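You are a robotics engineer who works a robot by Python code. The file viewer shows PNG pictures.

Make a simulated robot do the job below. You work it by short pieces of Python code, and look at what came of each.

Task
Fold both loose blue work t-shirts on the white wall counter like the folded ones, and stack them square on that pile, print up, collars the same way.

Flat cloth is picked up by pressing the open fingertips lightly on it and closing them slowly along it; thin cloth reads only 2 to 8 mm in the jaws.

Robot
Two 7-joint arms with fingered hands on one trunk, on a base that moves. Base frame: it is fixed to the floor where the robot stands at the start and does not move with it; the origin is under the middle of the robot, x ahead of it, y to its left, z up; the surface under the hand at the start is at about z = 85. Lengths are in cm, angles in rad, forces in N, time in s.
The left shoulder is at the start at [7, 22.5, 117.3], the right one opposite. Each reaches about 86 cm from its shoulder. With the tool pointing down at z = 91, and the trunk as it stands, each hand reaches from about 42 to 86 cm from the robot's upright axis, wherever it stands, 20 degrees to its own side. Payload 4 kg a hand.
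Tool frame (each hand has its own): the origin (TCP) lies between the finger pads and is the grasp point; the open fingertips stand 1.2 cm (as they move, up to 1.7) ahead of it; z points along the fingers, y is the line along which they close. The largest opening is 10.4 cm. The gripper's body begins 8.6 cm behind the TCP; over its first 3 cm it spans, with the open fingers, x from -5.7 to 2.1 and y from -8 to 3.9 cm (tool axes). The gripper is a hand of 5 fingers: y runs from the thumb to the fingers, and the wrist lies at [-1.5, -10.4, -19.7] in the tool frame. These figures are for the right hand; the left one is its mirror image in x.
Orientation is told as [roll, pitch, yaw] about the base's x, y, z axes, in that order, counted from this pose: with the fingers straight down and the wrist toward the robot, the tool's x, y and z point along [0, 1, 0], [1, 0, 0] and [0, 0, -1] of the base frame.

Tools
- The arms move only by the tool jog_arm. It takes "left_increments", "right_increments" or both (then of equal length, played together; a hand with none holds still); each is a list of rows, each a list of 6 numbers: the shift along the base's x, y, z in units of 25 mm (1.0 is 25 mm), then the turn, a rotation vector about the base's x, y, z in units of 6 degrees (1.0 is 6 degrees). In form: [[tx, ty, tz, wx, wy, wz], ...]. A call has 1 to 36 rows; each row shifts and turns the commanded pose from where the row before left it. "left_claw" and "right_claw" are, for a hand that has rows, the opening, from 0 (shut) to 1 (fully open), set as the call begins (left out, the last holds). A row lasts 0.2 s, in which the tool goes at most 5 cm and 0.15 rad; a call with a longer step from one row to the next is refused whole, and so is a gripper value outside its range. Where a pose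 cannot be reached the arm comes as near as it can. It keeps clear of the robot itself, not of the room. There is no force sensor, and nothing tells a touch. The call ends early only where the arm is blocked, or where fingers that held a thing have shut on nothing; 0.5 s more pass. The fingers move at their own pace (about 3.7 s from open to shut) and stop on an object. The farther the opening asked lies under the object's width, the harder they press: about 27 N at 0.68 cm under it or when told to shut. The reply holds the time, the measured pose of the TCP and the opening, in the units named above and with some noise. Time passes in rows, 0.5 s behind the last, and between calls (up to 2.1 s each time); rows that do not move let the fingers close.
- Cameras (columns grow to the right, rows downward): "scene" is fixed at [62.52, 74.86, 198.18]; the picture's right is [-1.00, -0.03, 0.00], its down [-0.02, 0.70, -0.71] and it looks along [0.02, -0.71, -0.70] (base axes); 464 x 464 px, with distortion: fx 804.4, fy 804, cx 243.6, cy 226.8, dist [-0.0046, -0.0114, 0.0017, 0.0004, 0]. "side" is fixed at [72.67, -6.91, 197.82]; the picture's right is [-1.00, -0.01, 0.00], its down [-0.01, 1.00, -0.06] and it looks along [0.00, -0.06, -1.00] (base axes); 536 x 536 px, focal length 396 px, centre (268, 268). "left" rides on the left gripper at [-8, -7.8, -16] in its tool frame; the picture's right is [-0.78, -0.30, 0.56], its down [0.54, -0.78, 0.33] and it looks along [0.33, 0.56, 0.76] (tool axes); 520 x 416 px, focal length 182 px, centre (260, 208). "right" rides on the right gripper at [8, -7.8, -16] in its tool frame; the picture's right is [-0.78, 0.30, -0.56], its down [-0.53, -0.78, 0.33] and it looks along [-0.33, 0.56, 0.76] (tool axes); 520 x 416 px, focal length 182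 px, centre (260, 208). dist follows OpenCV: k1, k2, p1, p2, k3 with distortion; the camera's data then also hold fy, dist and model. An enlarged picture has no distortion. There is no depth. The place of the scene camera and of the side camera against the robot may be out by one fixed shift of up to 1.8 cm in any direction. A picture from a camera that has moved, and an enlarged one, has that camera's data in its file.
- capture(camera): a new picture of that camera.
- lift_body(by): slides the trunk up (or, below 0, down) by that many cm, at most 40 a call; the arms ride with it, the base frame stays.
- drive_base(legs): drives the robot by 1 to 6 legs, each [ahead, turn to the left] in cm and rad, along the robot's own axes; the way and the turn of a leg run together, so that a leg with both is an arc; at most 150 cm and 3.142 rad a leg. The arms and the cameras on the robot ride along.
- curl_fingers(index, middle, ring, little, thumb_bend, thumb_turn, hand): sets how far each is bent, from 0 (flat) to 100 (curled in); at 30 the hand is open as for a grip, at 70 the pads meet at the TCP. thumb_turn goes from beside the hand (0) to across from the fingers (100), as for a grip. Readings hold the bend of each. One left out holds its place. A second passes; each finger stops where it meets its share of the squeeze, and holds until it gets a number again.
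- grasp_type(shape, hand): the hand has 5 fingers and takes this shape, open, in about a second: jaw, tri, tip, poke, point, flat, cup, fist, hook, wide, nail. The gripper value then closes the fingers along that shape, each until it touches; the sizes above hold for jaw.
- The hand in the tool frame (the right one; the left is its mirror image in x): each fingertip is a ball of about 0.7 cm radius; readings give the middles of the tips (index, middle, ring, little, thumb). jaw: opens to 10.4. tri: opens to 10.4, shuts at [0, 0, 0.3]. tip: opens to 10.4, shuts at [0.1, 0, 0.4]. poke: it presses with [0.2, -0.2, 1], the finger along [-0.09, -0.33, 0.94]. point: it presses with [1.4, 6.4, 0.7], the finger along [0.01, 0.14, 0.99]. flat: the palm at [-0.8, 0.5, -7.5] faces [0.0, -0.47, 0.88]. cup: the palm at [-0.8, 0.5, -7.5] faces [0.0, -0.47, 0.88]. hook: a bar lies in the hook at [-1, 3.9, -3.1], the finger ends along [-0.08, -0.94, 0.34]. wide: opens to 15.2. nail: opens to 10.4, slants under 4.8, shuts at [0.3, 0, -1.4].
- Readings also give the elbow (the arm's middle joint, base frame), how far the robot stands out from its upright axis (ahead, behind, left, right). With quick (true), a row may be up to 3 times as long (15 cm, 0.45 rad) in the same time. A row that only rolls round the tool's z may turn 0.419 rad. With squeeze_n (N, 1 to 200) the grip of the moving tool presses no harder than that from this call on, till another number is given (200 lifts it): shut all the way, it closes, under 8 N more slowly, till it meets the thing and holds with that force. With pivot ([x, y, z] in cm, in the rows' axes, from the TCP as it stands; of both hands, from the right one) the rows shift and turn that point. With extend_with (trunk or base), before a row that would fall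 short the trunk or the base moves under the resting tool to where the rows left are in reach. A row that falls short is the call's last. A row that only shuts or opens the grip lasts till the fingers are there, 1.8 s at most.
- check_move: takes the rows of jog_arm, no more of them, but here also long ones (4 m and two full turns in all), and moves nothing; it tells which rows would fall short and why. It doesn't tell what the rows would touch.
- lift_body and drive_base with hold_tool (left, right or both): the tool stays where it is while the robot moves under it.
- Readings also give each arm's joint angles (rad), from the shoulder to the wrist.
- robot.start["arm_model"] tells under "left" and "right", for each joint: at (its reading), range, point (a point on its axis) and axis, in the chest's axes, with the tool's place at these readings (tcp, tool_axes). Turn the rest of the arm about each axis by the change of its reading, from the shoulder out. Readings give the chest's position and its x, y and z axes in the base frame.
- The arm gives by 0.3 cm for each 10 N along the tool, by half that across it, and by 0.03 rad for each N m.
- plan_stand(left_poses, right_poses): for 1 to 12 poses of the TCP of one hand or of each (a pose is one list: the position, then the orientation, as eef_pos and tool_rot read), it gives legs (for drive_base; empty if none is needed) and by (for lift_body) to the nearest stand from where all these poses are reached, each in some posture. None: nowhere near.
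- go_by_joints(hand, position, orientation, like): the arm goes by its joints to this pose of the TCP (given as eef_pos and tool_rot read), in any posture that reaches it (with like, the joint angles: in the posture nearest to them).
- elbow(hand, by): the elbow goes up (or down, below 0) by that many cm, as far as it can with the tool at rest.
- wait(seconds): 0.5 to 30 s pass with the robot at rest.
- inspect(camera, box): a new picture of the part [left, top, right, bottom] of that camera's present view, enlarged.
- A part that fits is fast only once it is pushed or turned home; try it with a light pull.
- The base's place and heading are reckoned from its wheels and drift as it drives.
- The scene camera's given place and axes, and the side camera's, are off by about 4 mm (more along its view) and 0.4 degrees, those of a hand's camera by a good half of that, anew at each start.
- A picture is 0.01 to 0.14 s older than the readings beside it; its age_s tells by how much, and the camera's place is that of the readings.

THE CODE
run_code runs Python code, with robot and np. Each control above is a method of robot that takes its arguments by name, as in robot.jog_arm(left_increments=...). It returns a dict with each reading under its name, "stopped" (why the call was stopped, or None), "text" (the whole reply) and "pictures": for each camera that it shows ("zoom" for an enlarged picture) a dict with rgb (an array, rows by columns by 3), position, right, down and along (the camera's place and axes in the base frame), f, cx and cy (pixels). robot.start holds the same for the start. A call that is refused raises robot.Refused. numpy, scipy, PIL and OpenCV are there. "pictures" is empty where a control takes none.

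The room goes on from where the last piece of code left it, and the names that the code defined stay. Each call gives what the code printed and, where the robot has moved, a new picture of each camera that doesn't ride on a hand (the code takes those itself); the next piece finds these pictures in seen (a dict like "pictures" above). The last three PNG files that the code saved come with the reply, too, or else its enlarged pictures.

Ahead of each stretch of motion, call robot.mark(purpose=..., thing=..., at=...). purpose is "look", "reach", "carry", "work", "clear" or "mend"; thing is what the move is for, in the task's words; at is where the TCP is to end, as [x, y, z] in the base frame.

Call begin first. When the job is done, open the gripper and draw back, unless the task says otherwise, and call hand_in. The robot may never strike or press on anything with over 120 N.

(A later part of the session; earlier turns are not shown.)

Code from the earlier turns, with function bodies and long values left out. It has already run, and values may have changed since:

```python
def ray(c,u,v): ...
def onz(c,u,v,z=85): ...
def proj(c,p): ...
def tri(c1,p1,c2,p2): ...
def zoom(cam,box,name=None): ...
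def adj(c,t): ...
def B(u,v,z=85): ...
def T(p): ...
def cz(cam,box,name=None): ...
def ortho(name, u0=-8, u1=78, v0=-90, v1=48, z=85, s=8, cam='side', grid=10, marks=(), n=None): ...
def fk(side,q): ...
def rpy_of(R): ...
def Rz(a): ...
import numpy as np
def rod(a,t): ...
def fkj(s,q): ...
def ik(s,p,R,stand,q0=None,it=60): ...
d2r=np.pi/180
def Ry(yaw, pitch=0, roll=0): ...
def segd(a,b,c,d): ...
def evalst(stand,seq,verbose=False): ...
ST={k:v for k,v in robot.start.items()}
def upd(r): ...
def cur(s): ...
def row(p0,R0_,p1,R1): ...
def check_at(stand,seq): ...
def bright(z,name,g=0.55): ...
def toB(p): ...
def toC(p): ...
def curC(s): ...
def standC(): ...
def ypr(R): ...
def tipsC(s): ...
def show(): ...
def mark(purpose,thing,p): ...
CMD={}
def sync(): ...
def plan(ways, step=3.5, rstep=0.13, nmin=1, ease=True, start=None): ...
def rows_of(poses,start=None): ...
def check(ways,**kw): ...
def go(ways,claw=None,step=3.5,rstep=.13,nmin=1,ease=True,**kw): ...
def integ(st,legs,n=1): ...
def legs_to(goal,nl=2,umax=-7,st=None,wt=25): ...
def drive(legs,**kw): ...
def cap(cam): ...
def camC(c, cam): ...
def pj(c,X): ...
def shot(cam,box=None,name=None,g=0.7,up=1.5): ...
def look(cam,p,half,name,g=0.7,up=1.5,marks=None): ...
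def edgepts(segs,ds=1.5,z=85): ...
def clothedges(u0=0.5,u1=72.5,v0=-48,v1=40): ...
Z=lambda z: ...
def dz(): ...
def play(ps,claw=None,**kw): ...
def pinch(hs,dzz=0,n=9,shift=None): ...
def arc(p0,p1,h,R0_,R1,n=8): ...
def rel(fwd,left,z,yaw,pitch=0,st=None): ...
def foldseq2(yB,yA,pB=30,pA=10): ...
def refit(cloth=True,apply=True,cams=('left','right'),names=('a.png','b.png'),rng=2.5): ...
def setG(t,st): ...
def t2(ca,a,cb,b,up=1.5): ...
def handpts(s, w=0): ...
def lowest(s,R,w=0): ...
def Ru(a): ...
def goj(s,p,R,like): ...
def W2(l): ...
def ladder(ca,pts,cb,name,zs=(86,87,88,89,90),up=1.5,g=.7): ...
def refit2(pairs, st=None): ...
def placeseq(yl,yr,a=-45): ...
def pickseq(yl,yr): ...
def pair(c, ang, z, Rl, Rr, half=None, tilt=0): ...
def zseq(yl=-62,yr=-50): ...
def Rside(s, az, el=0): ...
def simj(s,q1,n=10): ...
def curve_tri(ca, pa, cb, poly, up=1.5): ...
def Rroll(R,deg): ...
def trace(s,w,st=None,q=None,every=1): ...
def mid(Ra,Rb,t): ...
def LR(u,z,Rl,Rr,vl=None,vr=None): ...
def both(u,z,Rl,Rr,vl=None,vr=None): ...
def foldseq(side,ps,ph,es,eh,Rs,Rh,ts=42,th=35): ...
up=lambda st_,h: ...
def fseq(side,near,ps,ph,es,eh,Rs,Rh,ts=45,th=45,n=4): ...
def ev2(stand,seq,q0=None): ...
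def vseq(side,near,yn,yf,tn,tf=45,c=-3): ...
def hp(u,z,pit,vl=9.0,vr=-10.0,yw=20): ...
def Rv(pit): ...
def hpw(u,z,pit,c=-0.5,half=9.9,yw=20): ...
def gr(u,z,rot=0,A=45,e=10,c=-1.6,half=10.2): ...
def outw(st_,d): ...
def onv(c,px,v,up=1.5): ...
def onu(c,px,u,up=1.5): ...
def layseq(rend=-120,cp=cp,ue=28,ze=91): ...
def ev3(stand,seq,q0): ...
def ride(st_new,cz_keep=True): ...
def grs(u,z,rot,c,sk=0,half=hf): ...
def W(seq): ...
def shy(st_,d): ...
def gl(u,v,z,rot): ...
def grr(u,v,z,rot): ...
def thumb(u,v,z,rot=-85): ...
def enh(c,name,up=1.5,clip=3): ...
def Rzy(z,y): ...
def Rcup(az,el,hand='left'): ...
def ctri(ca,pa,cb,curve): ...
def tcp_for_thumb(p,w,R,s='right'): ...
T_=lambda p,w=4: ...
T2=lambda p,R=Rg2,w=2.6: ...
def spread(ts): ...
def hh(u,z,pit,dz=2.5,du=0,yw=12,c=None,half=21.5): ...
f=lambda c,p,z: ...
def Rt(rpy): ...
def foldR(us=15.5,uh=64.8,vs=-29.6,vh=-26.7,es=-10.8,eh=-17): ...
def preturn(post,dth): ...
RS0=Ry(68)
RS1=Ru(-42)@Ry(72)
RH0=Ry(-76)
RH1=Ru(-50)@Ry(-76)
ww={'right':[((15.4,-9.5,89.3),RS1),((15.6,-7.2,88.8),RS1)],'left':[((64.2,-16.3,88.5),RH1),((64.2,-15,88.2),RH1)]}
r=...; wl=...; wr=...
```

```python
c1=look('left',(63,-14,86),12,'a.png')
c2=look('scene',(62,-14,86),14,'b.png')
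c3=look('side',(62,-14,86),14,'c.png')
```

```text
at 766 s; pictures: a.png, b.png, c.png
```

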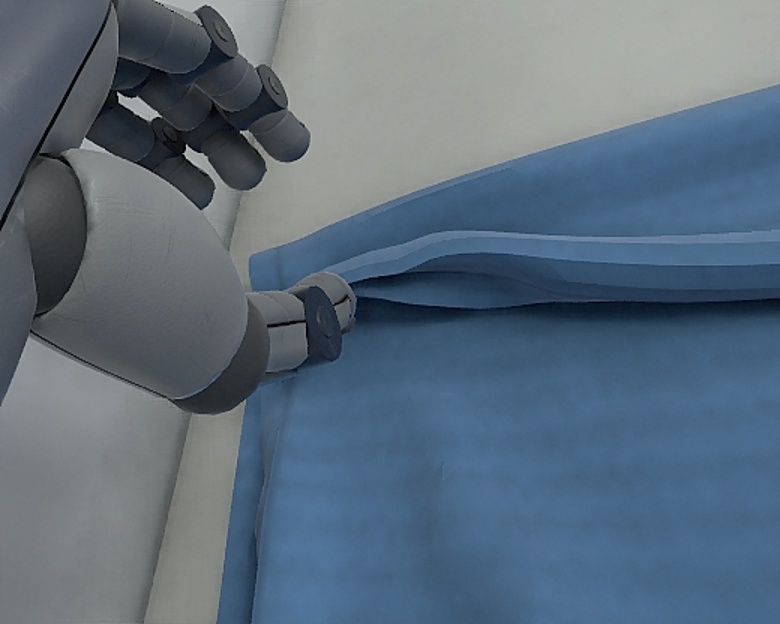

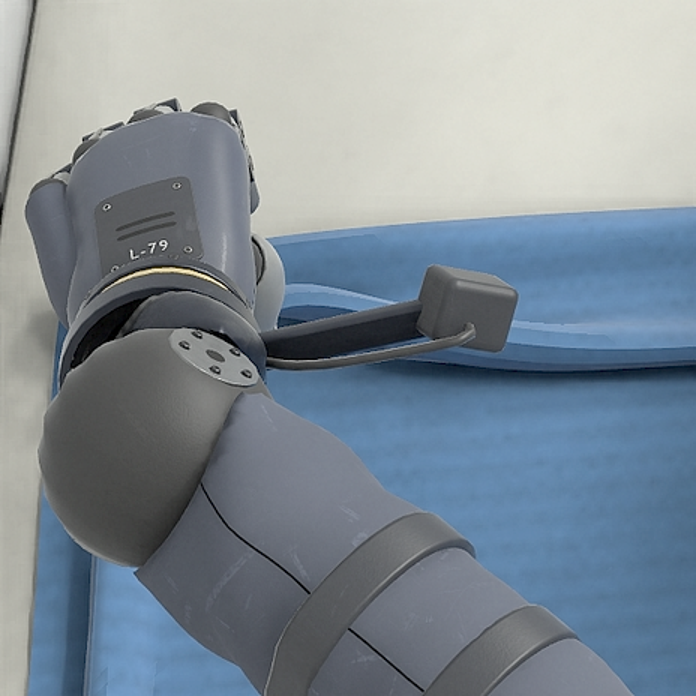

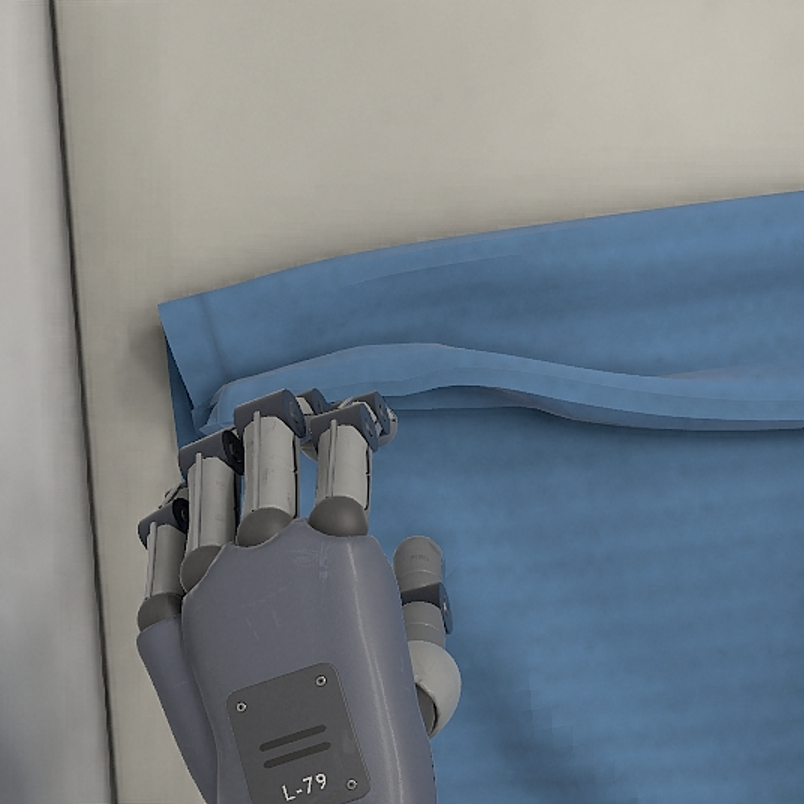

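```python
enh(c1,'a.png');enh(c3,'c.png')
```

```text
at 766 s; pictures: a.png, c.png
```

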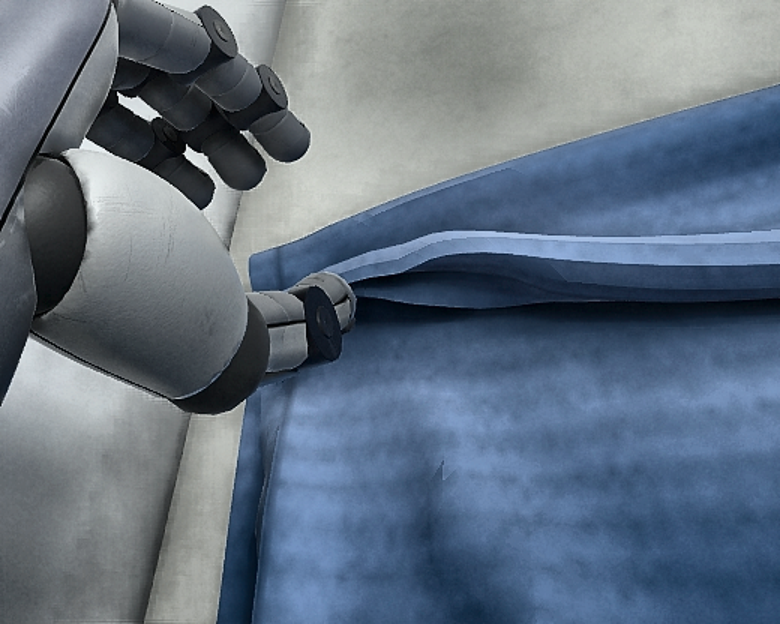

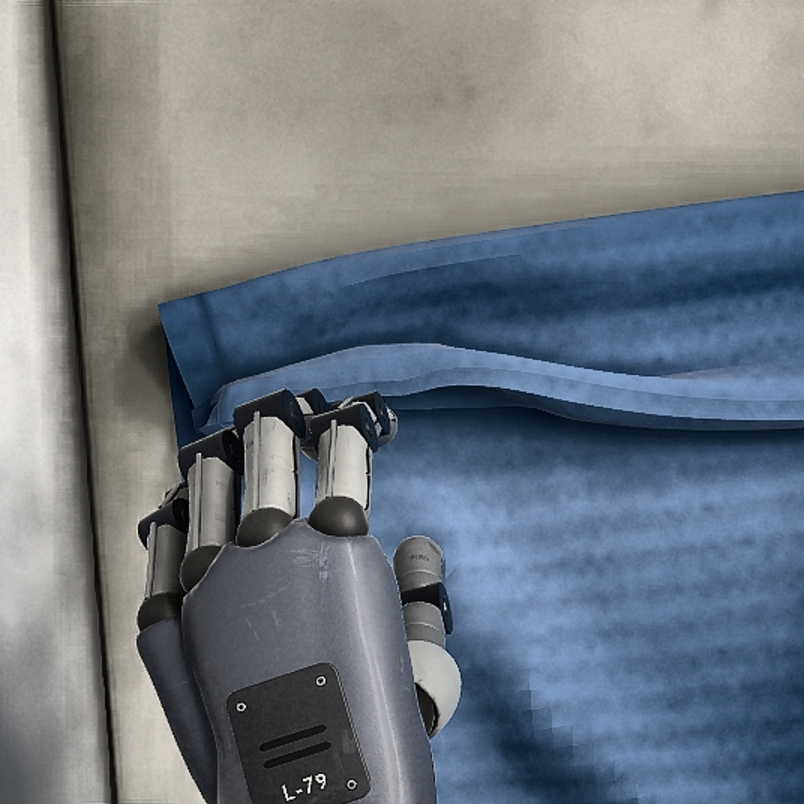

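```python
polyc=[(215,395),(260,372),(330,352),(410,343),(480,350),(560,365),(660,378),(800,385)]
for pa in [(340,262),(400,245),(450,232),(520,235),(620,238),(720,234)]:
    print('top',pa,curve_tri(c1,pa,c3,polyc))
polyd=[(380,408),(520,407),(600,422),(700,430),(800,428)]
for pa in [(380,300),(450,308),(520,303),(620,302),(720,300)]:
    print('low',pa,curve_tri(c1,pa,c3,polyd))
polye=[(160,303),(300,267),(450,238),(600,214),(800,191)]
for pa in [(250,255),(380,203),(500,162),(620,124)]:
    print('fold',pa,curve_tri(c1,pa,c3,polye))
print(tipsC('left'))
```

```text
top (340, 262) (array([ 64.7, -15.9,  87.4]), np.float64(0.3))
top (400, 245) (array([ 62. , -16. ,  87.4]), np.float64(0.6))
top (450, 232) (array([ 59.8, -15.7,  87.8]), np.float64(0.2))
top (520, 235) (array([ 57.3, -15.1,  87.5]), np.float64(0.4))
top (620, 238) (array([ 54.3, -14.3,  87.2]), np.float64(0.5))
top (720, 234) (array([ 51.5, -13.8,  87. ]), np.float64(0.5))
low (380, 300) (array([ 62.9, -13.8,  87.3]), np.float64(5.9))
low (450, 308) (array([ 60.6, -13.7,  86.1]), np.float64(0.1))
low (520, 303) (array([ 58.1, -13.5,  85.9]), np.float64(0.1))
low (620, 302) (array([ 54.9, -12.7,  86.2]), np.float64(0.6))
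low (720, 300) (array([ 52.2, -12.2,  86.2]), np.float64(0.3))
fold (250, 255) (array([ 70.2, -18.2,  86.6]), np.float64(4.5))
fold (380, 203) (array([ 63.5, -19.2,  86.5]), np.float64(0.6))
fold (500, 162) (array([ 58.1, -19.7,  86.4]), np.float64(0.8))
fold (620, 124) (array([ 53.4, -20. ,  86.3]), np.float64(1.7))
[[ 60.85 -13.24  96.67]
 [ 62.51 -12.86  96.5 ]
 [ 64.22 -12.46  96.79]
 [ 65.68 -11.77  97.83]
 [ 60.27  -8.93  94.79]]
at 766 s; pictures: none, as the robot has not moved
```

```python
Rk=Ry(-78,-10)
tp=np.array([[-0.6,3.0,1.0],[1.1,3.0,1.0],[2.75,3.0,0.6],[0,-3.0,0.9]])
print(tp@Rk.T)
print(np.array(ST['left_fingertips']))
def stk(u,v,z): # middle fingertip centre at (u,v,z)
    return (np.array([u,v,z])-Rk@tp[1],Rk)
wayS={'left':[stk(61.5,-17.9,90.5),stk(61.5,-17.9,86.95),stk(61.5,-14,86.95),stk(61.5,-10,87.0),stk(61,-8,91.5)]}
print(check(wayS))
def foldL(us=17,uh=64.4,vs=20.5,vh=17.1,es=-5,eh=3.6):
    LS0=Ry(-68);LS1=Ru(42)@Ry(-72);LH0=Ry(76);LH1=Ru(50)@Ry(76)
    A=[((us,vs,95),LS0),((us,vs,86.25),LS0),((us,vs-2.1,86.25),LS0),((us,(vs-2.1+es)/2,93),mid(LS0,LS1,.5)),((us,es,88.8),LS1),((us+3,es-1,95),LS1)]
    Bq=[((uh,vh,95),LH0),((uh,vh,86.1),LH0),((uh,vh-2.1,86.1),LH0),((uh,(vh-2.1+eh)/2,89.7),mid(LH0,LH1,.5)),((uh,eh,88.3),LH1),((uh,eh-1,95),LH1)]
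    return [{'left':(np.array(a[0]),a[1]),'right':(np.array(b[0]),b[1])} for a,b in zip(A,Bq)]
for stv in [(-11.9,-8.5,41.5),(-11.9,-5,40),(-11.9,-2,38),(-11,-2,40)]:
    print(stv,check_at((stv[0],stv[1],stv[2]*d2r,114.7),foldL()))
```

```text
[[-0.01 -2.84 -1.51]
 [ 1.65 -2.49 -1.51]
 [ 3.28 -2.22 -1.11]
 [-0.65  3.04 -0.37]]
[[-0.65  2.24  0.39]
 [ 1.06  2.24  0.39]
 [ 2.78  2.42 -0.05]
 [ 4.24  2.6  -1.28]
 [-0.07 -2.46  0.27]]
every row is in reach
(-11.9, -8.5, 41.5) left hand would fall short: row 5, 6 (row 5: the arm would meet the robot's body; short by 1.7 cm and 0.052 rad; no clear posture reaches the last pose from here; with extend_with the robot looks for a place from which the rows are in reach)
(-11.9, -5, 40) left hand would fall short: row 5, 6 (row 5: the arm would meet the robot's body; short by 3.5 cm and 0.105 rad; no clear posture reaches the last pose from here; with extend_with the robot looks for a place from which the rows are in reach)
(-11.9, -2, 38) left hand would fall short: row 5, 6 (row 5: the arm would meet the robot's body; short by 4.8 cm and 0.14 rad; no clear posture reaches the last pose from here; with extend_with the robot looks for a place from which the rows are in reach)
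(-11, -2, 40) left hand would fall short: row 5, 6 (row 5: the arm would meet the robot's body; short by 5.3 cm and 0.157 rad; no clear posture reaches the last pose from here; with extend_with the robot looks for a place from which the rows are in reach)
at 766 s; pictures: scene, side
```

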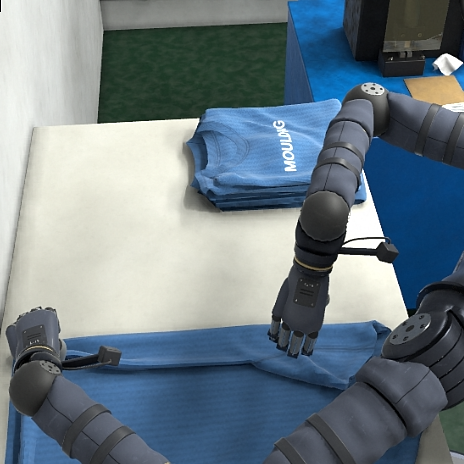

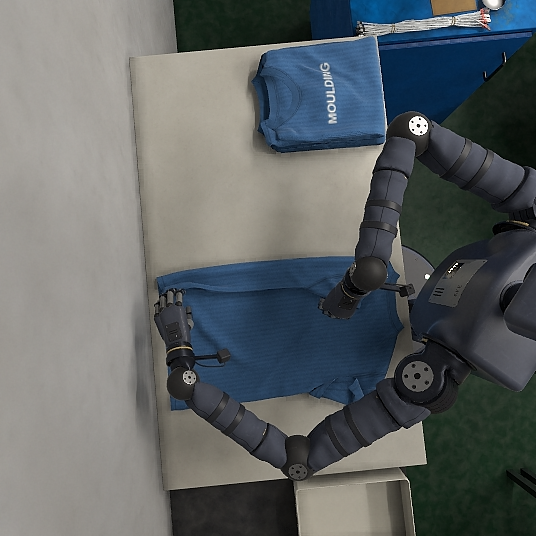

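```python
tp=np.array([[-0.65,2.85,.4],[1.06,2.85,.4],[2.78,3.0,0],[0,-3.05,0.3]])
wayS={'left':[stk(61.5,-17.9,90.5),stk(61.5,-17.9,87.0),stk(61.5,-14,86.95),stk(61.5,-10,87.0),stk(60.5,-8.5,92.5)]}
mark('work','blue work t-shirt (lay the flap edge flat)',wayS['left'][-1][0])
go(wayS,claw={'left':4.6},step=2.0)
show()
c1=look('left',(61,-14,86),12,'a.png');c3=look('side',(60,-14,86),16,'c.png');c2=look('scene',(60,-14,86),16,'b.png')
```

```text
t 769.1 stopped None stand [-11.95  -1.72 -41.35 114.87]
  left [58.84 -6.04 93.46] [-78.08 -10.03  -0.17] w 4.58 q [1.091, 1.138, -0.887, 1.407, 1.55, -1.351, -0.471]
  right [20.94 -9.03 96.65] [ 68.65 -15.99  -5.67] w 3.48 q [1.606, -0.07, -1.482, 1.864, 1.538, -1.276, -0.01]
at 769 s; pictures: scene, side, a.png, c.png, b.png
```

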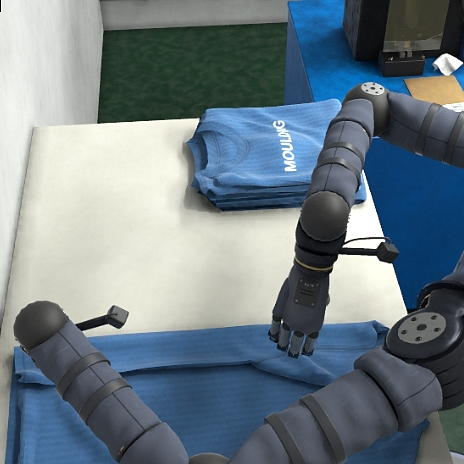

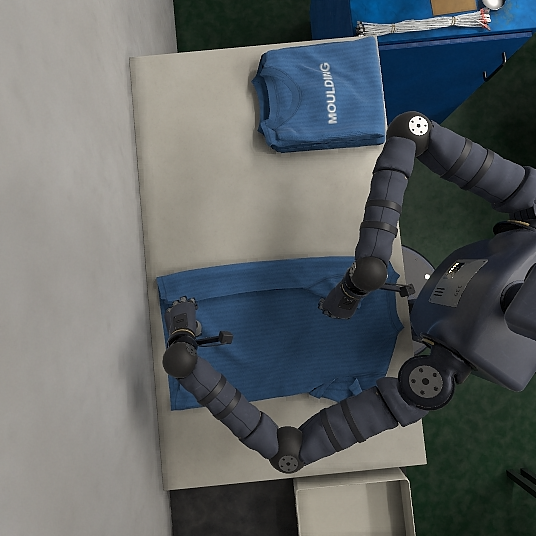

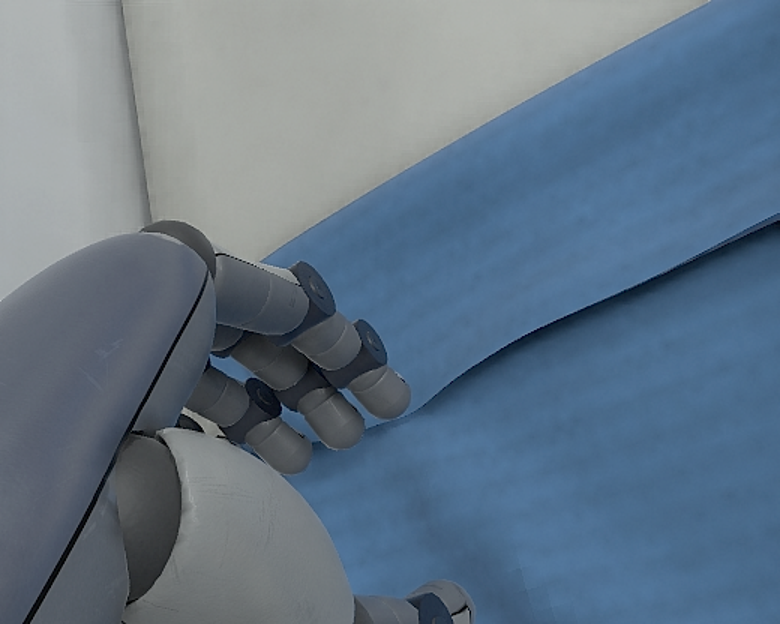

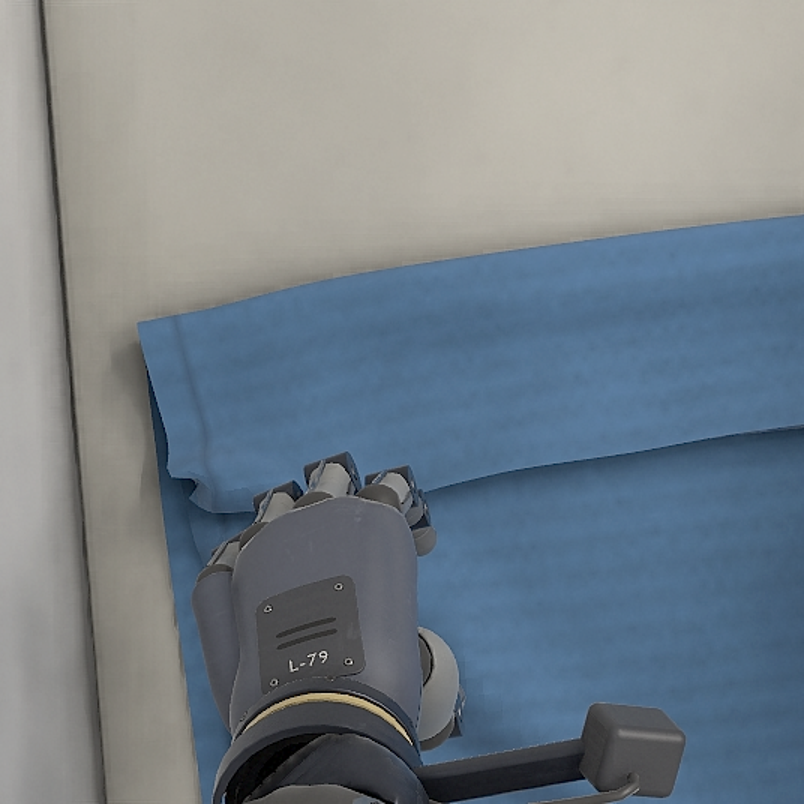

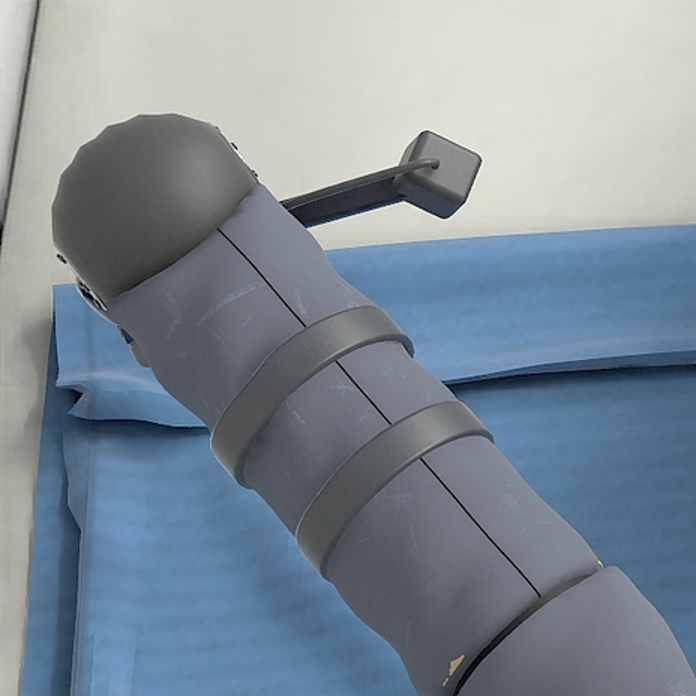

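```python
for stv in [(-11.9,-11,42),(-11.9,-13,43),(-13,-10,43),(-13,-8.5,46),(-13,-12,45),(-14,-8,45),(-11.9,-8.5,48),(-11.9,-11,48)]:
    for us in (17,18):
        print(stv,us,check_at((stv[0],stv[1],stv[2]*d2r,114.7),foldL(us=us))[:150])
ortho('now.png',-4,40,-5,35,s=16,grid=5)
```

```text
(-11.9, -11, 42) 17 left hand would fall short: row 6 (row 6: the arm would meet the robot's body; short by 6.8 cm and 0.0 rad; no clear posture reaches the last pose fro
(-11.9, -11, 42) 18 left hand would fall short: row 5, 6 (row 5: the arm would meet the robot's body; short by 0.4 cm and 0.017 rad; no clear posture reaches the last pos
(-11.9, -13, 43) 17 left hand would fall short: row 6 (row 6: the arm would meet the robot's body; short by 2.6 cm and 0.0 rad; no clear posture reaches the last pose fro
(-11.9, -13, 43) 18 left hand would fall short: row 6 (row 6: the arm would meet the robot's body; short by 3.5 cm and 0.0 rad; no clear posture reaches the last pose fro
(-13, -10, 43) 17 left hand would fall short: row 5, 6 (row 5: the arm would meet the robot's body; short by 1.4 cm and 0.035 rad; no clear posture reaches the last pos
(-13, -10, 43) 18 left hand would fall short: row 5, 6 (row 5: the arm would meet the robot's body; short by 1.6 cm and 0.052 rad; no clear posture reaches the last pos
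(-13, -8.5, 46) 17 left hand would fall short: row 5, 6 (row 5: the arm would meet the robot's body; short by 3.2 cm and 0.087 rad; no clear posture reaches the last pos
(-13, -8.5, 46) 18 left hand would fall short: row 5, 6 (row 5: the arm would meet the robot's body; short by 3.5 cm and 0.105 rad; no clear posture reaches the last pos
(-13, -12, 45) 17 left hand would fall short: row 5, 6 (row 5: the arm would meet the robot's body; short by 0.8 cm and 0.017 rad; no clear posture reaches the last pos
(-13, -12, 45) 18 left hand would fall short: row 5, 6 (row 5: the arm would meet the robot's body; short by 1.0 cm and 0.035 rad; no clear posture reaches the last pos
(-14, -8, 45) 17 left hand would fall short: row 5, 6 (row 5: the arm would meet the robot's body; short by 3.5 cm and 0.105 rad; no clear posture reaches the last pos
(-14, -8, 45) 18 left hand would fall short: row 5, 6 (row 5: the arm would meet the robot's body; short by 3.6 cm and 0.105 rad; no clear posture reaches the last pos
(-11.9, -8.5, 48) 17 left hand would fall short: row 5, 6 (row 5: the arm would meet the robot's body; short by 3.8 cm and 0.105 rad; no clear posture reaches the last pos
(-11.9, -8.5, 48) 18 left hand would fall short: row 5, 6 (row 5: the arm would meet the robot's body; short by 3.9 cm and 0.122 rad; no clear posture reaches the last pos
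(-11.9, -11, 48) 17 left hand would fall short: row 5, 6 (row 5: the arm would meet the robot's body; short by 2.1 cm and 0.052 rad; no clear posture reaches the last pos
(-11.9, -11, 48) 18 left hand would fall short: row 5, 6 (row 5: the arm would meet the robot's body; short by 2.3 cm and 0.07 rad; no clear posture reaches the last pose
at 769 s; pictures: scene, side, now.png
```

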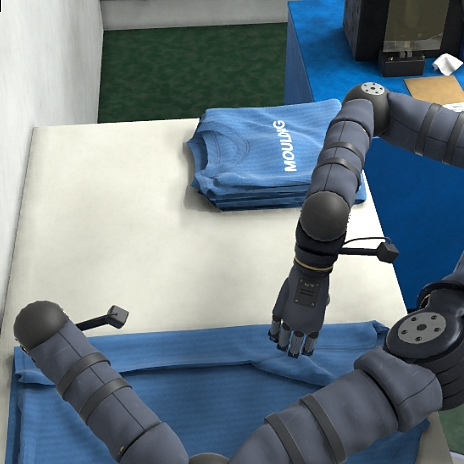

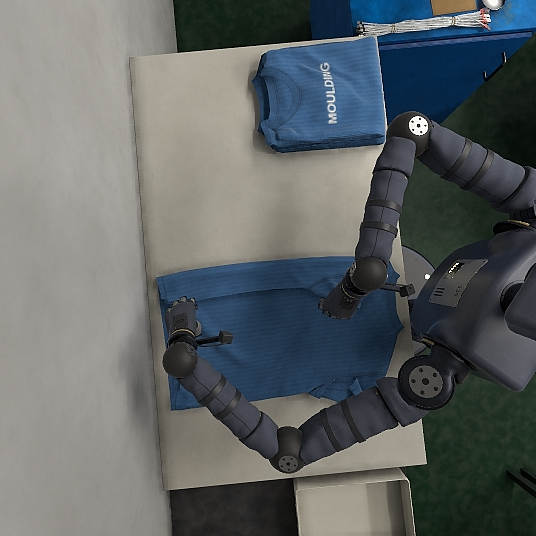

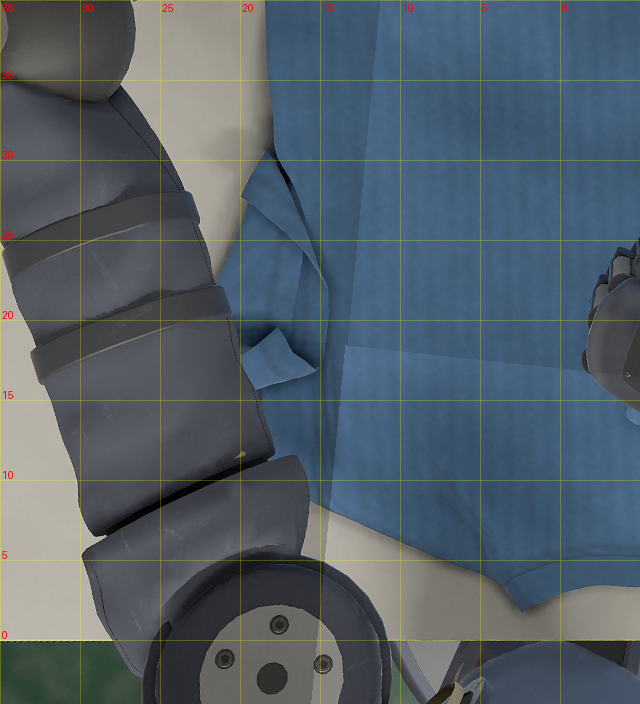

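```python
def foldL(us=17,uh=64.4,vs=20.5,vh=17.1,es=-5.5,eh=3.6,ru=42):
    LS0=Ry(-68);LS1=Ru(ru)@Ry(-72);LH0=Ry(76);LH1=Ru(50)@Ry(76)
    A=[((us,vs,95),LS0),((us,vs,86.25),LS0),((us,vs-2.1,86.25),LS0),((us,(vs-2.1+es)/2,93),mid(LS0,LS1,.5)),((us,es,88.8),LS1),((us+1,es-1,91),LS1),((us+4,es-1,96),mid(LS0,LS1,.5))]
    Bq=[((uh,vh,95),LH0),((uh,vh,86.1),LH0),((uh,vh-2.1,86.1),LH0),((uh,(vh-2.1+eh)/2,89.7),mid(LH0,LH1,.5)),((uh,eh,88.3),LH1),((uh,eh-1,90.5),LH1),((uh-3,eh-1,96),mid(LH0,LH1,.5))]
    return [{'left':(np.array(a[0]),a[1]),'right':(np.array(b[0]),b[1])} for a,b in zip(A,Bq)]
for stv in [(-11.9,-11,38),(-11.9,-13,38),(-11.9,-13,41),(-11.9,-15,41),(-11.9,-15,44),(-11.9,-17,42),(-11,-15,40),(-11,-13,36),(-11.9,-15,38)]:
    print(stv,check_at((stv[0],stv[1],stv[2]*d2r,114.7),foldL())[:190])
```

```text
(-11.9, -11, 38) left hand would fall short: row 6 (row 6: the arm would meet the robot's body; short by 0.4 cm and 0.0 rad; the last pose is in reach with the trunk moved by -30.0 cm; with extend_with the r
(-11.9, -13, 38) right hand would fall short: row 1, 2 (row 1: the arm is stretched; short by 0.6 cm and 0.017 rad; another posture of the arm reaches the last pose; with extend_with the robot looks for a pl
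(-11.9, -13, 41) every row is in reach
(-11.9, -15, 41) right hand would fall short: row 1, 2 (row 1: the arm is stretched; short by 0.5 cm and 0.017 rad; another posture of the arm reaches the last pose; with extend_with the robot looks for a pl
(-11.9, -15, 44) every row is in reach
(-11.9, -17, 42) right hand would fall short: row 1, 2, 3 (row 1: the arm is stretched; short by 1.5 cm and 0.035 rad; another posture of the arm reaches the last pose; with extend_with the robot looks for a
(-11, -15, 40) right hand would fall short: row 2 (row 2: joint 4 at its end (1 is at the shoulder); short by 3.3 cm and 0.0 rad; another posture of the arm reaches the last pose; with extend_with the robo
(-11, -13, 36) right hand would fall short: row 1, 2 (row 1: the arm is stretched; short by 0.6 cm and 0.017 rad; another posture of the arm reaches the last pose; with extend_with the robot looks for a pl
(-11.9, -15, 38) right hand would fall short: row 1, 2, 3 (row 1: the arm is stretched; short by 2.1 cm and 0.035 rad; another posture of the arm reaches the last pose; with extend_with the robot looks for a
at 769 s; pictures: scene, side
```

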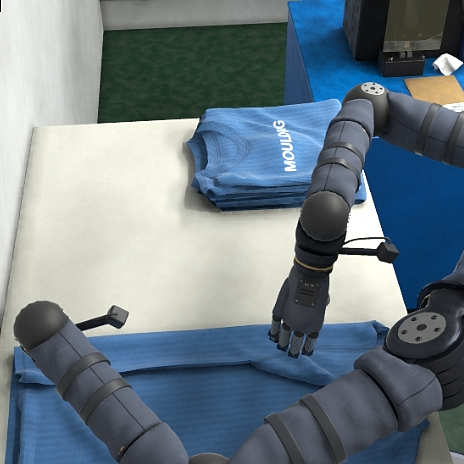

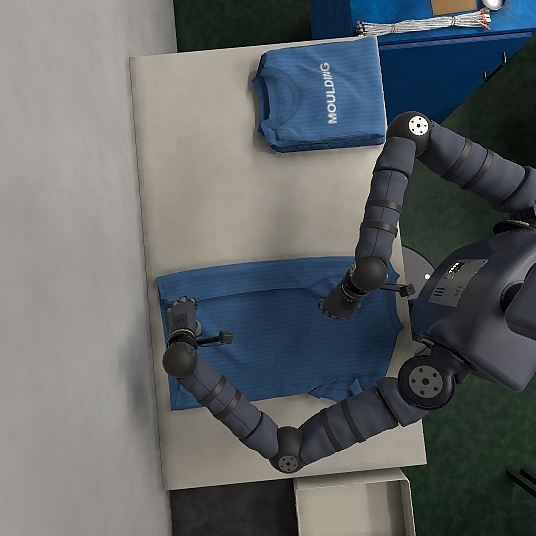

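```python
goal=(-11.4,-13.5,42.5*d2r)
print(check_at(goal+(114.7,),foldL()))
for nl in (2,3):
    lg=legs_to(goal,nl,umax=-9.3);print(nl,lg)
    if lg: print(np.round(integ(standC(),np.array(lg),3),2))
st=standC();dth=goal[2]-st[2]
# riding poses given in the goal stand
post={'left':(np.array([19,19,99.]),Ry(-68)),'right':(np.array([55,13,99.]),Ry(76))}
def back(post,goal):
    st=standC();d=Rz(st[2]-goal[2])
    return {s:(d@(np.array(p,float)-[goal[0],goal[1],0])+[st[0],st[1],0],d@R) for s,(p,R) in post.items()}
pre=back(post,goal)
for s in pre: print(s,pre[s][0],ypr(pre[s][1]))
```

```text
every row is in reach
2 [[12.91, -1.651], [0.64, 3.114]]
[[ -9.64  -5.28  -1.27]
 [ -9.54  -9.53  -1.82]
 [-11.68 -13.21  -2.37]
 [-11.74 -13.4   -1.33]
 [-11.6  -13.55  -0.3 ]
 [-11.4  -13.5    0.74]]
3 [[-2.32, -0.575], [14.86, -0.022], [-2.63, 2.06]]
[[-12.48  -1.15  -0.91]
 [-12.89  -0.5   -1.11]
 [-13.17   0.22  -1.3 ]
 [-11.85  -4.55  -1.3 ]
 [-10.56  -9.34  -1.31]
 [ -9.31 -14.13  -1.32]
 [ -9.79 -13.42  -0.63]
 [-10.61 -13.17   0.05]
 [-11.4  -13.5    0.74]]
left [ 23.62 -28.46  99.  ] [-151.85   -0.      0.  ]
right [ 21.51 -64.9   99.  ] [-7.85 -0.    0.  ]
at 769 s; pictures: scene, side
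```

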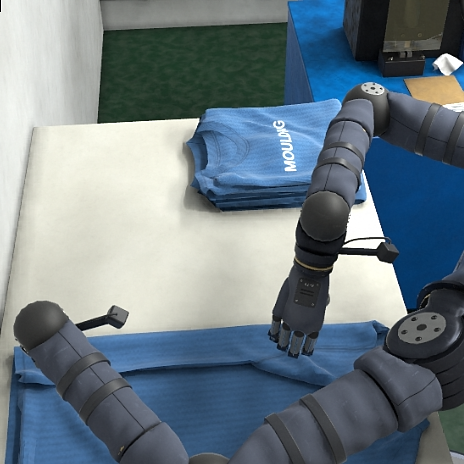

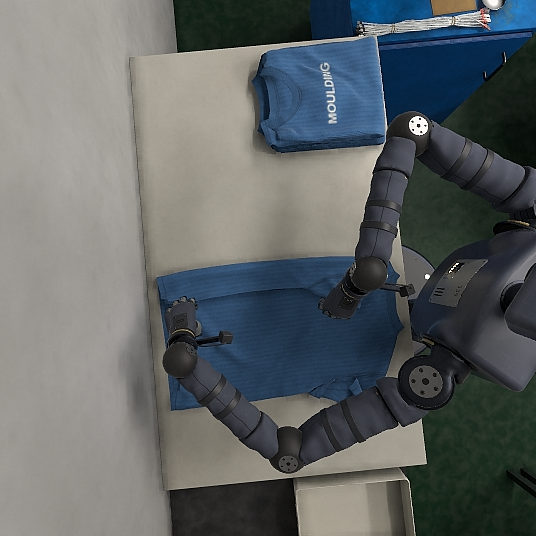

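```python
post={'left':(np.array([19,19,99.]),Ry(-68)),'right':(np.array([48,9,99.]),Ry(76))}
pre=back(post,goal)
m={s:((CMD[s][0]+pre[s][0])/2+np.array([2,0,2.]),mid(CMD[s][1],pre[s][1],.5)) for s in pre}
ways=W([m,pre]);r=check(ways);print(r)
if 'every row' in r:
    mark('reach','left side of the blue work t-shirt',post['left'][0])
    go(ways,claw={'left':4.6,'right':4.6},step=4.2,rstep=.14);show()
    lg=legs_to(goal,3,umax=-9.5);print(lg)
    if lg and abs(lg[0][1])<.7:
        drive(lg);show()
        ortho('now.png',-10,76,-40,42)
```

```text
every row is in reach
t 772.3 stopped None stand [-11.95  -1.72 -41.35 114.72]
  left [ 23.57 -28.46  99.06] [-151.76   -0.     -0.17] w 4.58 q [1.232, 0.497, -0.993, 1.768, 1.784, -1.539, -0.705]
  right [ 16.68 -58.4   98.63] [-7.66 -0.   -0.11] w 4.6 q [1.531, 1.018, -1.407, 1.724, 1.484, -1.061, 0.14]
[[-2.57, -0.578], [14.99, -0.029], [-2.39, 2.071]]
t 780.3 stopped None stand [-10.93 -13.93  45.74 114.72]
  left [17.77 19.71 99.02] [-64.96   0.11  -0.17] w 4.58 q [1.229, 0.499, -0.993, 1.77, 1.784, -1.539, -0.705]
  right [47.3  11.13 98.55] [79.02 -0.   -0.11] w 4.6 q [1.527, 1.018, -1.403, 1.724, 1.484, -1.061, 0.138]
at 780 s; pictures: scene, side, now.png
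```

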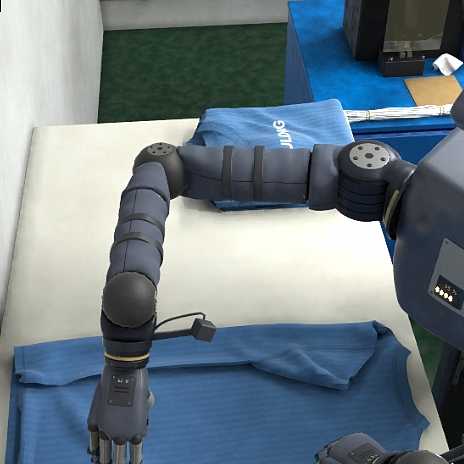

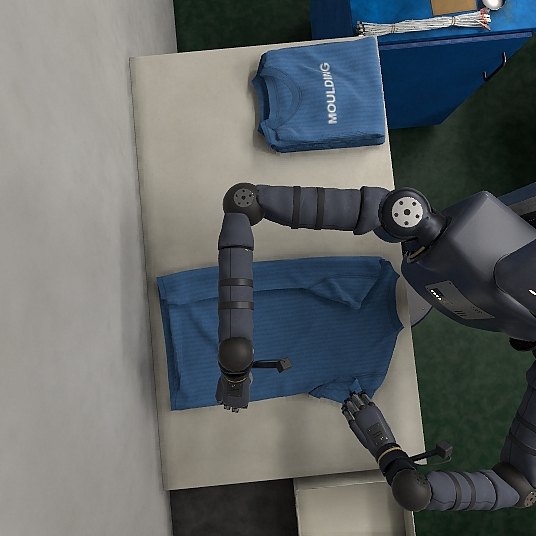

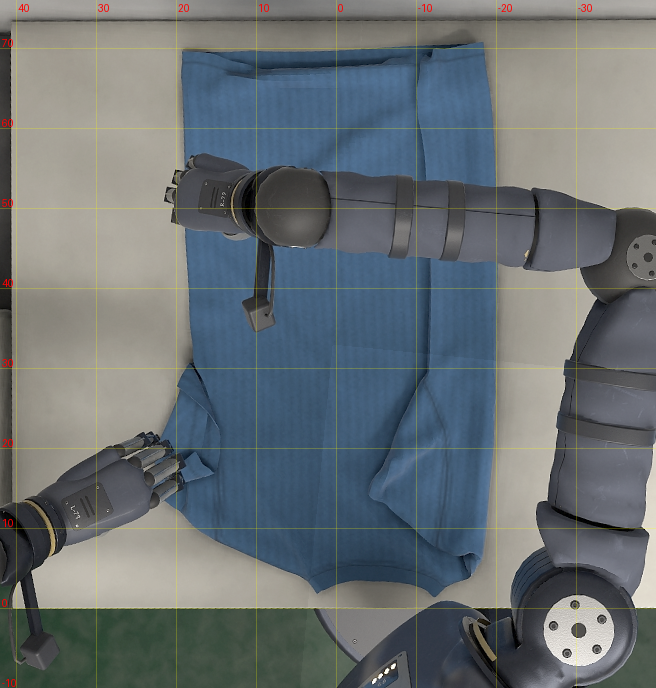

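```python
print(check_at(standC(),foldL()))
ca=look('side',CMD['left'][0],9,'a.png',marks=tipsC('left'))
cb=look('scene',CMD['right'][0],12,'b.png',marks=tipsC('right'))
cc=look('left',(17,19,86),14,'c.png')
```

```text
left hand would fall short: row 6 (row 6: the arm would meet the robot's body; short by 0.7 cm and 0.0 rad; another posture of the arm reaches the last pose; with extend_with the robot looks for a place from which the rows are in reach)
at 780 s; pictures: scene, side, a.png, b.png, c.png
```

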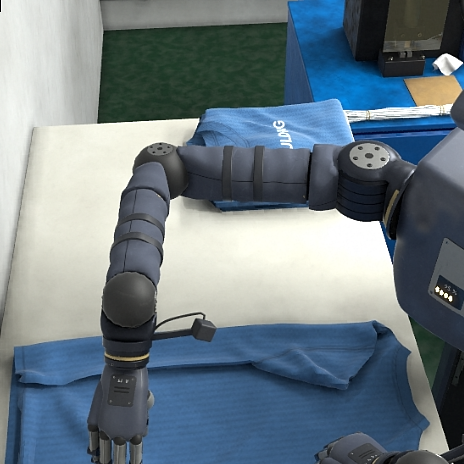

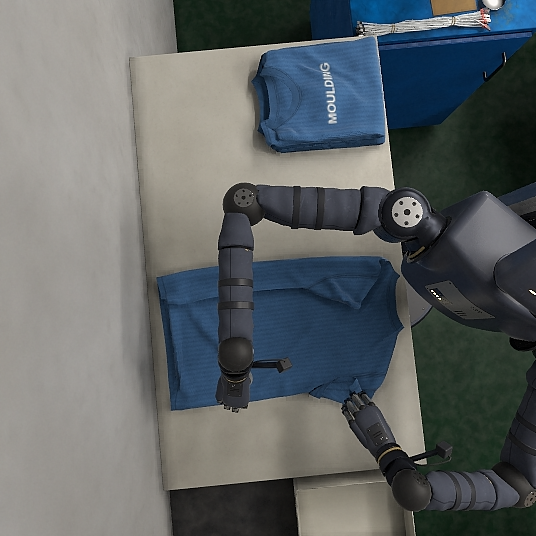

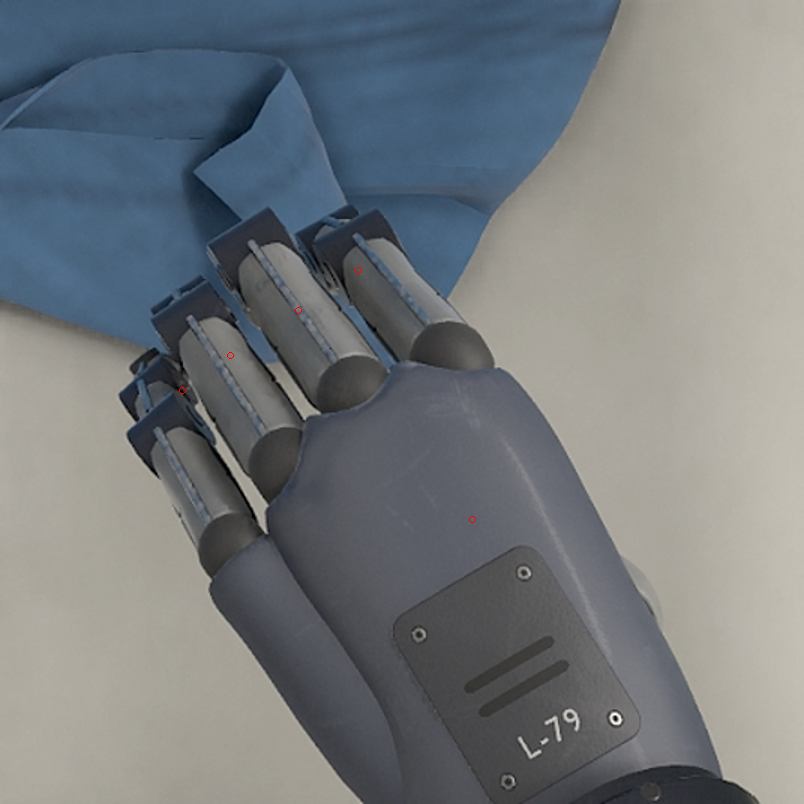

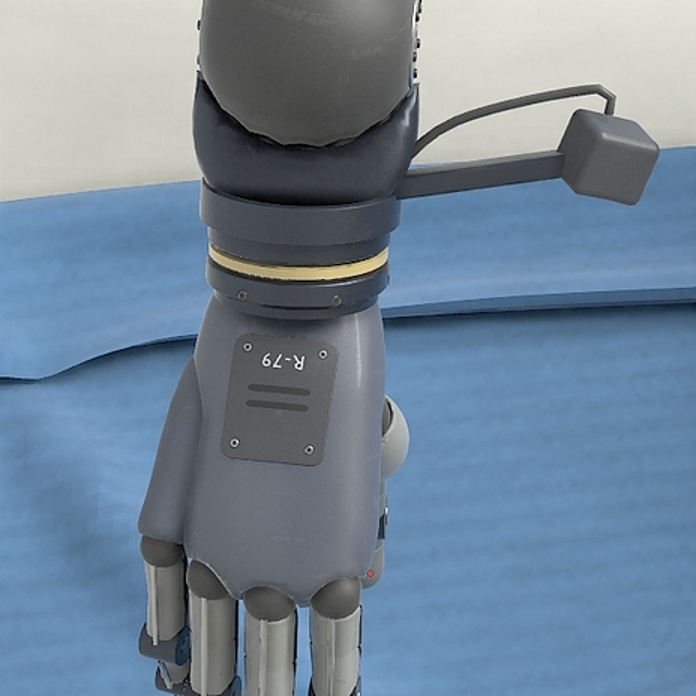

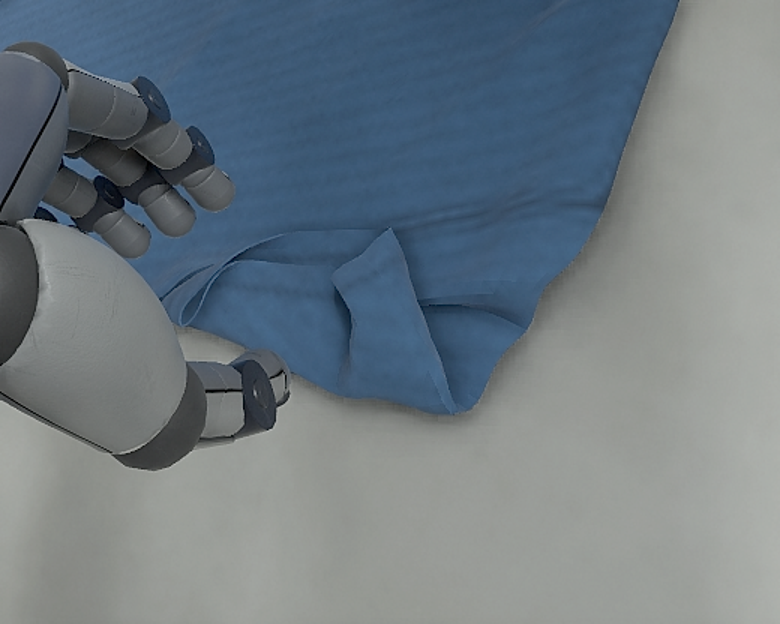

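```python
for a,b in [((195,175),(335,272)),((287,65),(390,228)),((492,213),(530,325))]:
    print(t2(ca,a,cc,b), f(ca,a,85.6), f(cc,b,85.6))
cd=shot('right',None,'a.png')
ce=look('side',(64,12,85.5),12,'b.png')
cf=shot('left',None,'c.png')
```

```text
(array([19.6, 17.2, 86.5]), np.float64(0.39)) [19.61 17.59 85.6 ] [19.9  16.86 85.6 ]
(array([17. , 15. , 85.8]), np.float64(0.02)) [16.95 15.04 85.6 ] [17.07 14.9  85.6 ]
(array([11.7, 19.5, 84.5]), np.float64(0.3)) [12.11 19.27 85.6 ] [11.47 19.51 85.6 ]
at 780 s; pictures: a.png, b.png, c.png
```

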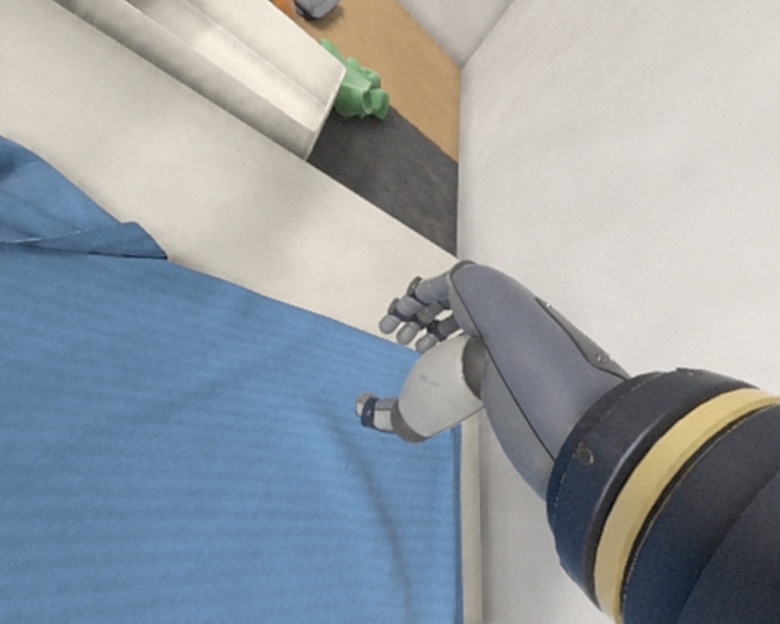

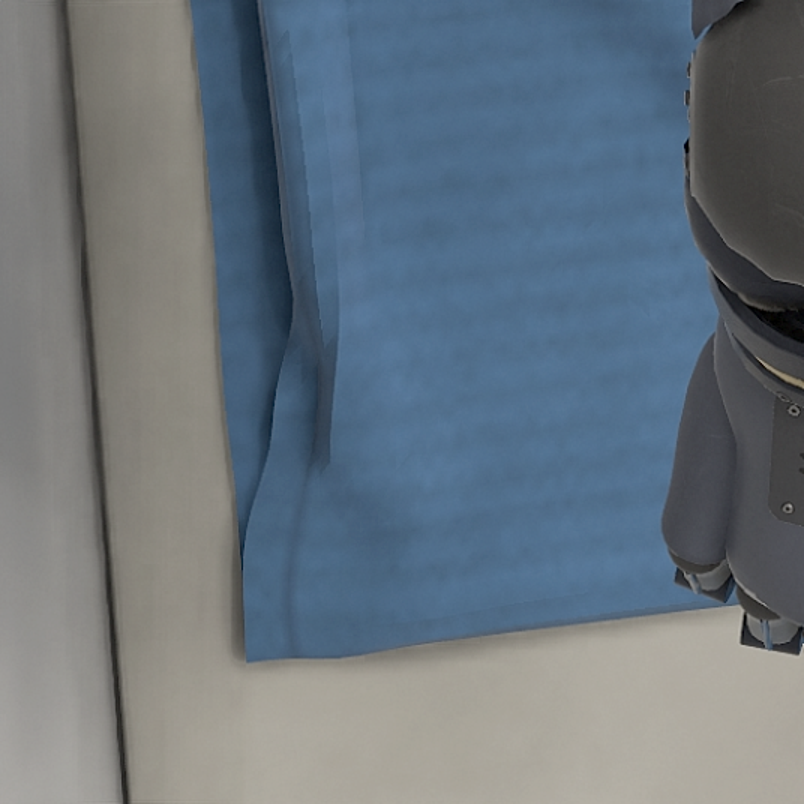

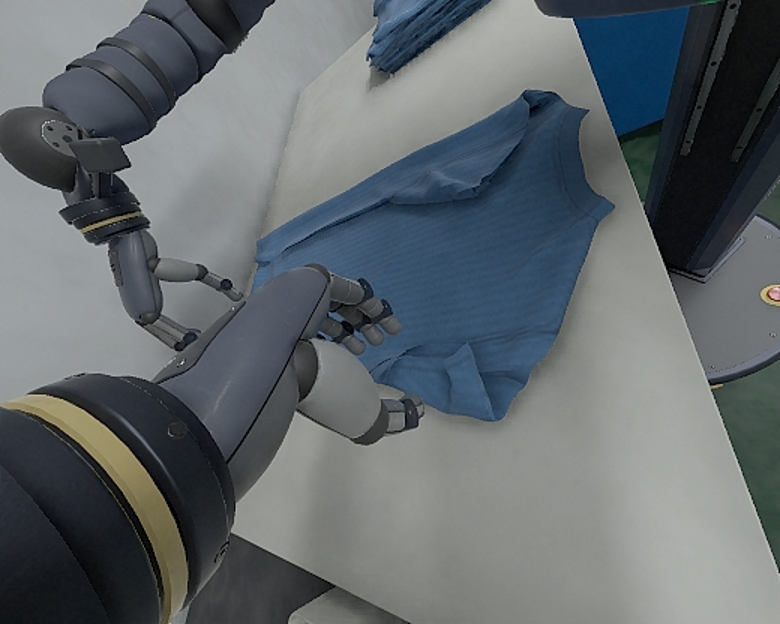

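```python
print('armpit',f(cd,(167,258),85.3),f(cd,(135,223),85.8))
print('edge R',f(cd,(300,308),85.3),f(cd,(400,345),85.3))
print('edge side',f(ce,(246,661),85.3),f(ce,(350,656),85.3),f(ce,(450,640),85.3),f(ce,(700,609),85.3))
for p in [(530,328),(495,365),(472,408),(452,415),(400,405),(340,397),(290,368),(185,325)]:print(p,f(cc,p,85.6))
for p in [(390,228),(420,305),(450,410),(350,320),(335,272)]:print('cuff',p,f(cc,p,86.2))
```

```text
armpit [30.06 18.57 85.3 ] [26.83 20.36 85.8 ]
edge R [42.79 18.89 85.3 ] [56.87 19.32 85.3 ]
edge side [69.45 19.14 85.3 ] [66.35 19.29 85.3 ] [63.33 19.11 85.3 ] [55.82 18.91 85.3 ]
(530, 328) [11.48 19.63 85.6 ]
(495, 365) [12.94 21.09 85.6 ]
(472, 408) [13.98 22.78 85.6 ]
(452, 415) [14.79 23.1  85.6 ]
(400, 405) [16.95 22.82 85.6 ]
(340, 397) [19.71 22.61 85.6 ]
(290, 368) [22.28 21.4  85.6 ]
(185, 325) [28.77 19.28 85.6 ]
cuff (390, 228) [16.87 15.08 86.2 ]
cuff (420, 305) [15.68 18.68 86.2 ]
cuff (450, 410) [14.71 22.92 86.2 ]
cuff (350, 320) [18.92 19.26 86.2 ]
cuff (335, 272) [19.64 16.99 86.2 ]
at 780 s; pictures: none, as the robot has not moved
```

```python
LS0=Ry(-68);LS1=Ru(42)@Ry(-72);LH0=Ry(76);LH1=Ru(50)@Ry(76)
pS=np.array([16.8,20.8,86.28]);pH=np.array([64.4,17.2,86.1])
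ways=W([{'left':(pS+Z(7),LS0),'right':(pH+np.array([-2,-1,7.5]),LH0)},{'left':(pS+Z(2.5),LS0),'right':(pH+Z(2.5),LH0)},{'left':(pS,LS0),'right':(pH,LH0)}])
r=check(ways);print(r)
if 'every row' in r:
    mark('reach','left sleeve and hem of the blue work t-shirt',pS)
    go(ways,step=3.0);show()
    print(tipsC('left'),tipsC('right'))
    ca=look('left',pS,9,'a.png');cb=look('right',pH,9,'b.png')
```

```text
every row is in reach
t 782.8 stopped None stand [-10.93 -13.93  45.74 114.76]
  left [16.82 20.71 86.54] [-67.77   0.4    0.17] w 4.62 q [1.0, 0.548, -1.068, 1.731, 1.644, -1.419, -0.951]
  right [64.41 17.12 86.31] [76.05  0.11  0.  ] w 4.6 q [1.353, 0.534, -1.319, 0.578, 1.721, -0.937, -0.639]
[[17.36 17.7  86.17]
 [18.9  18.4  86.35]
 [20.58 19.02 86.57]
 [21.95 19.28 87.75]
 [15.68 23.52 86.17]] [[64.51 20.23 85.9 ]
 [66.11 19.7  86.05]
 [67.9  19.36 86.34]
 [69.38 19.21 87.5 ]
 [63.72 14.22 86.02]]
at 783 s; pictures: scene, side, a.png, b.png
```

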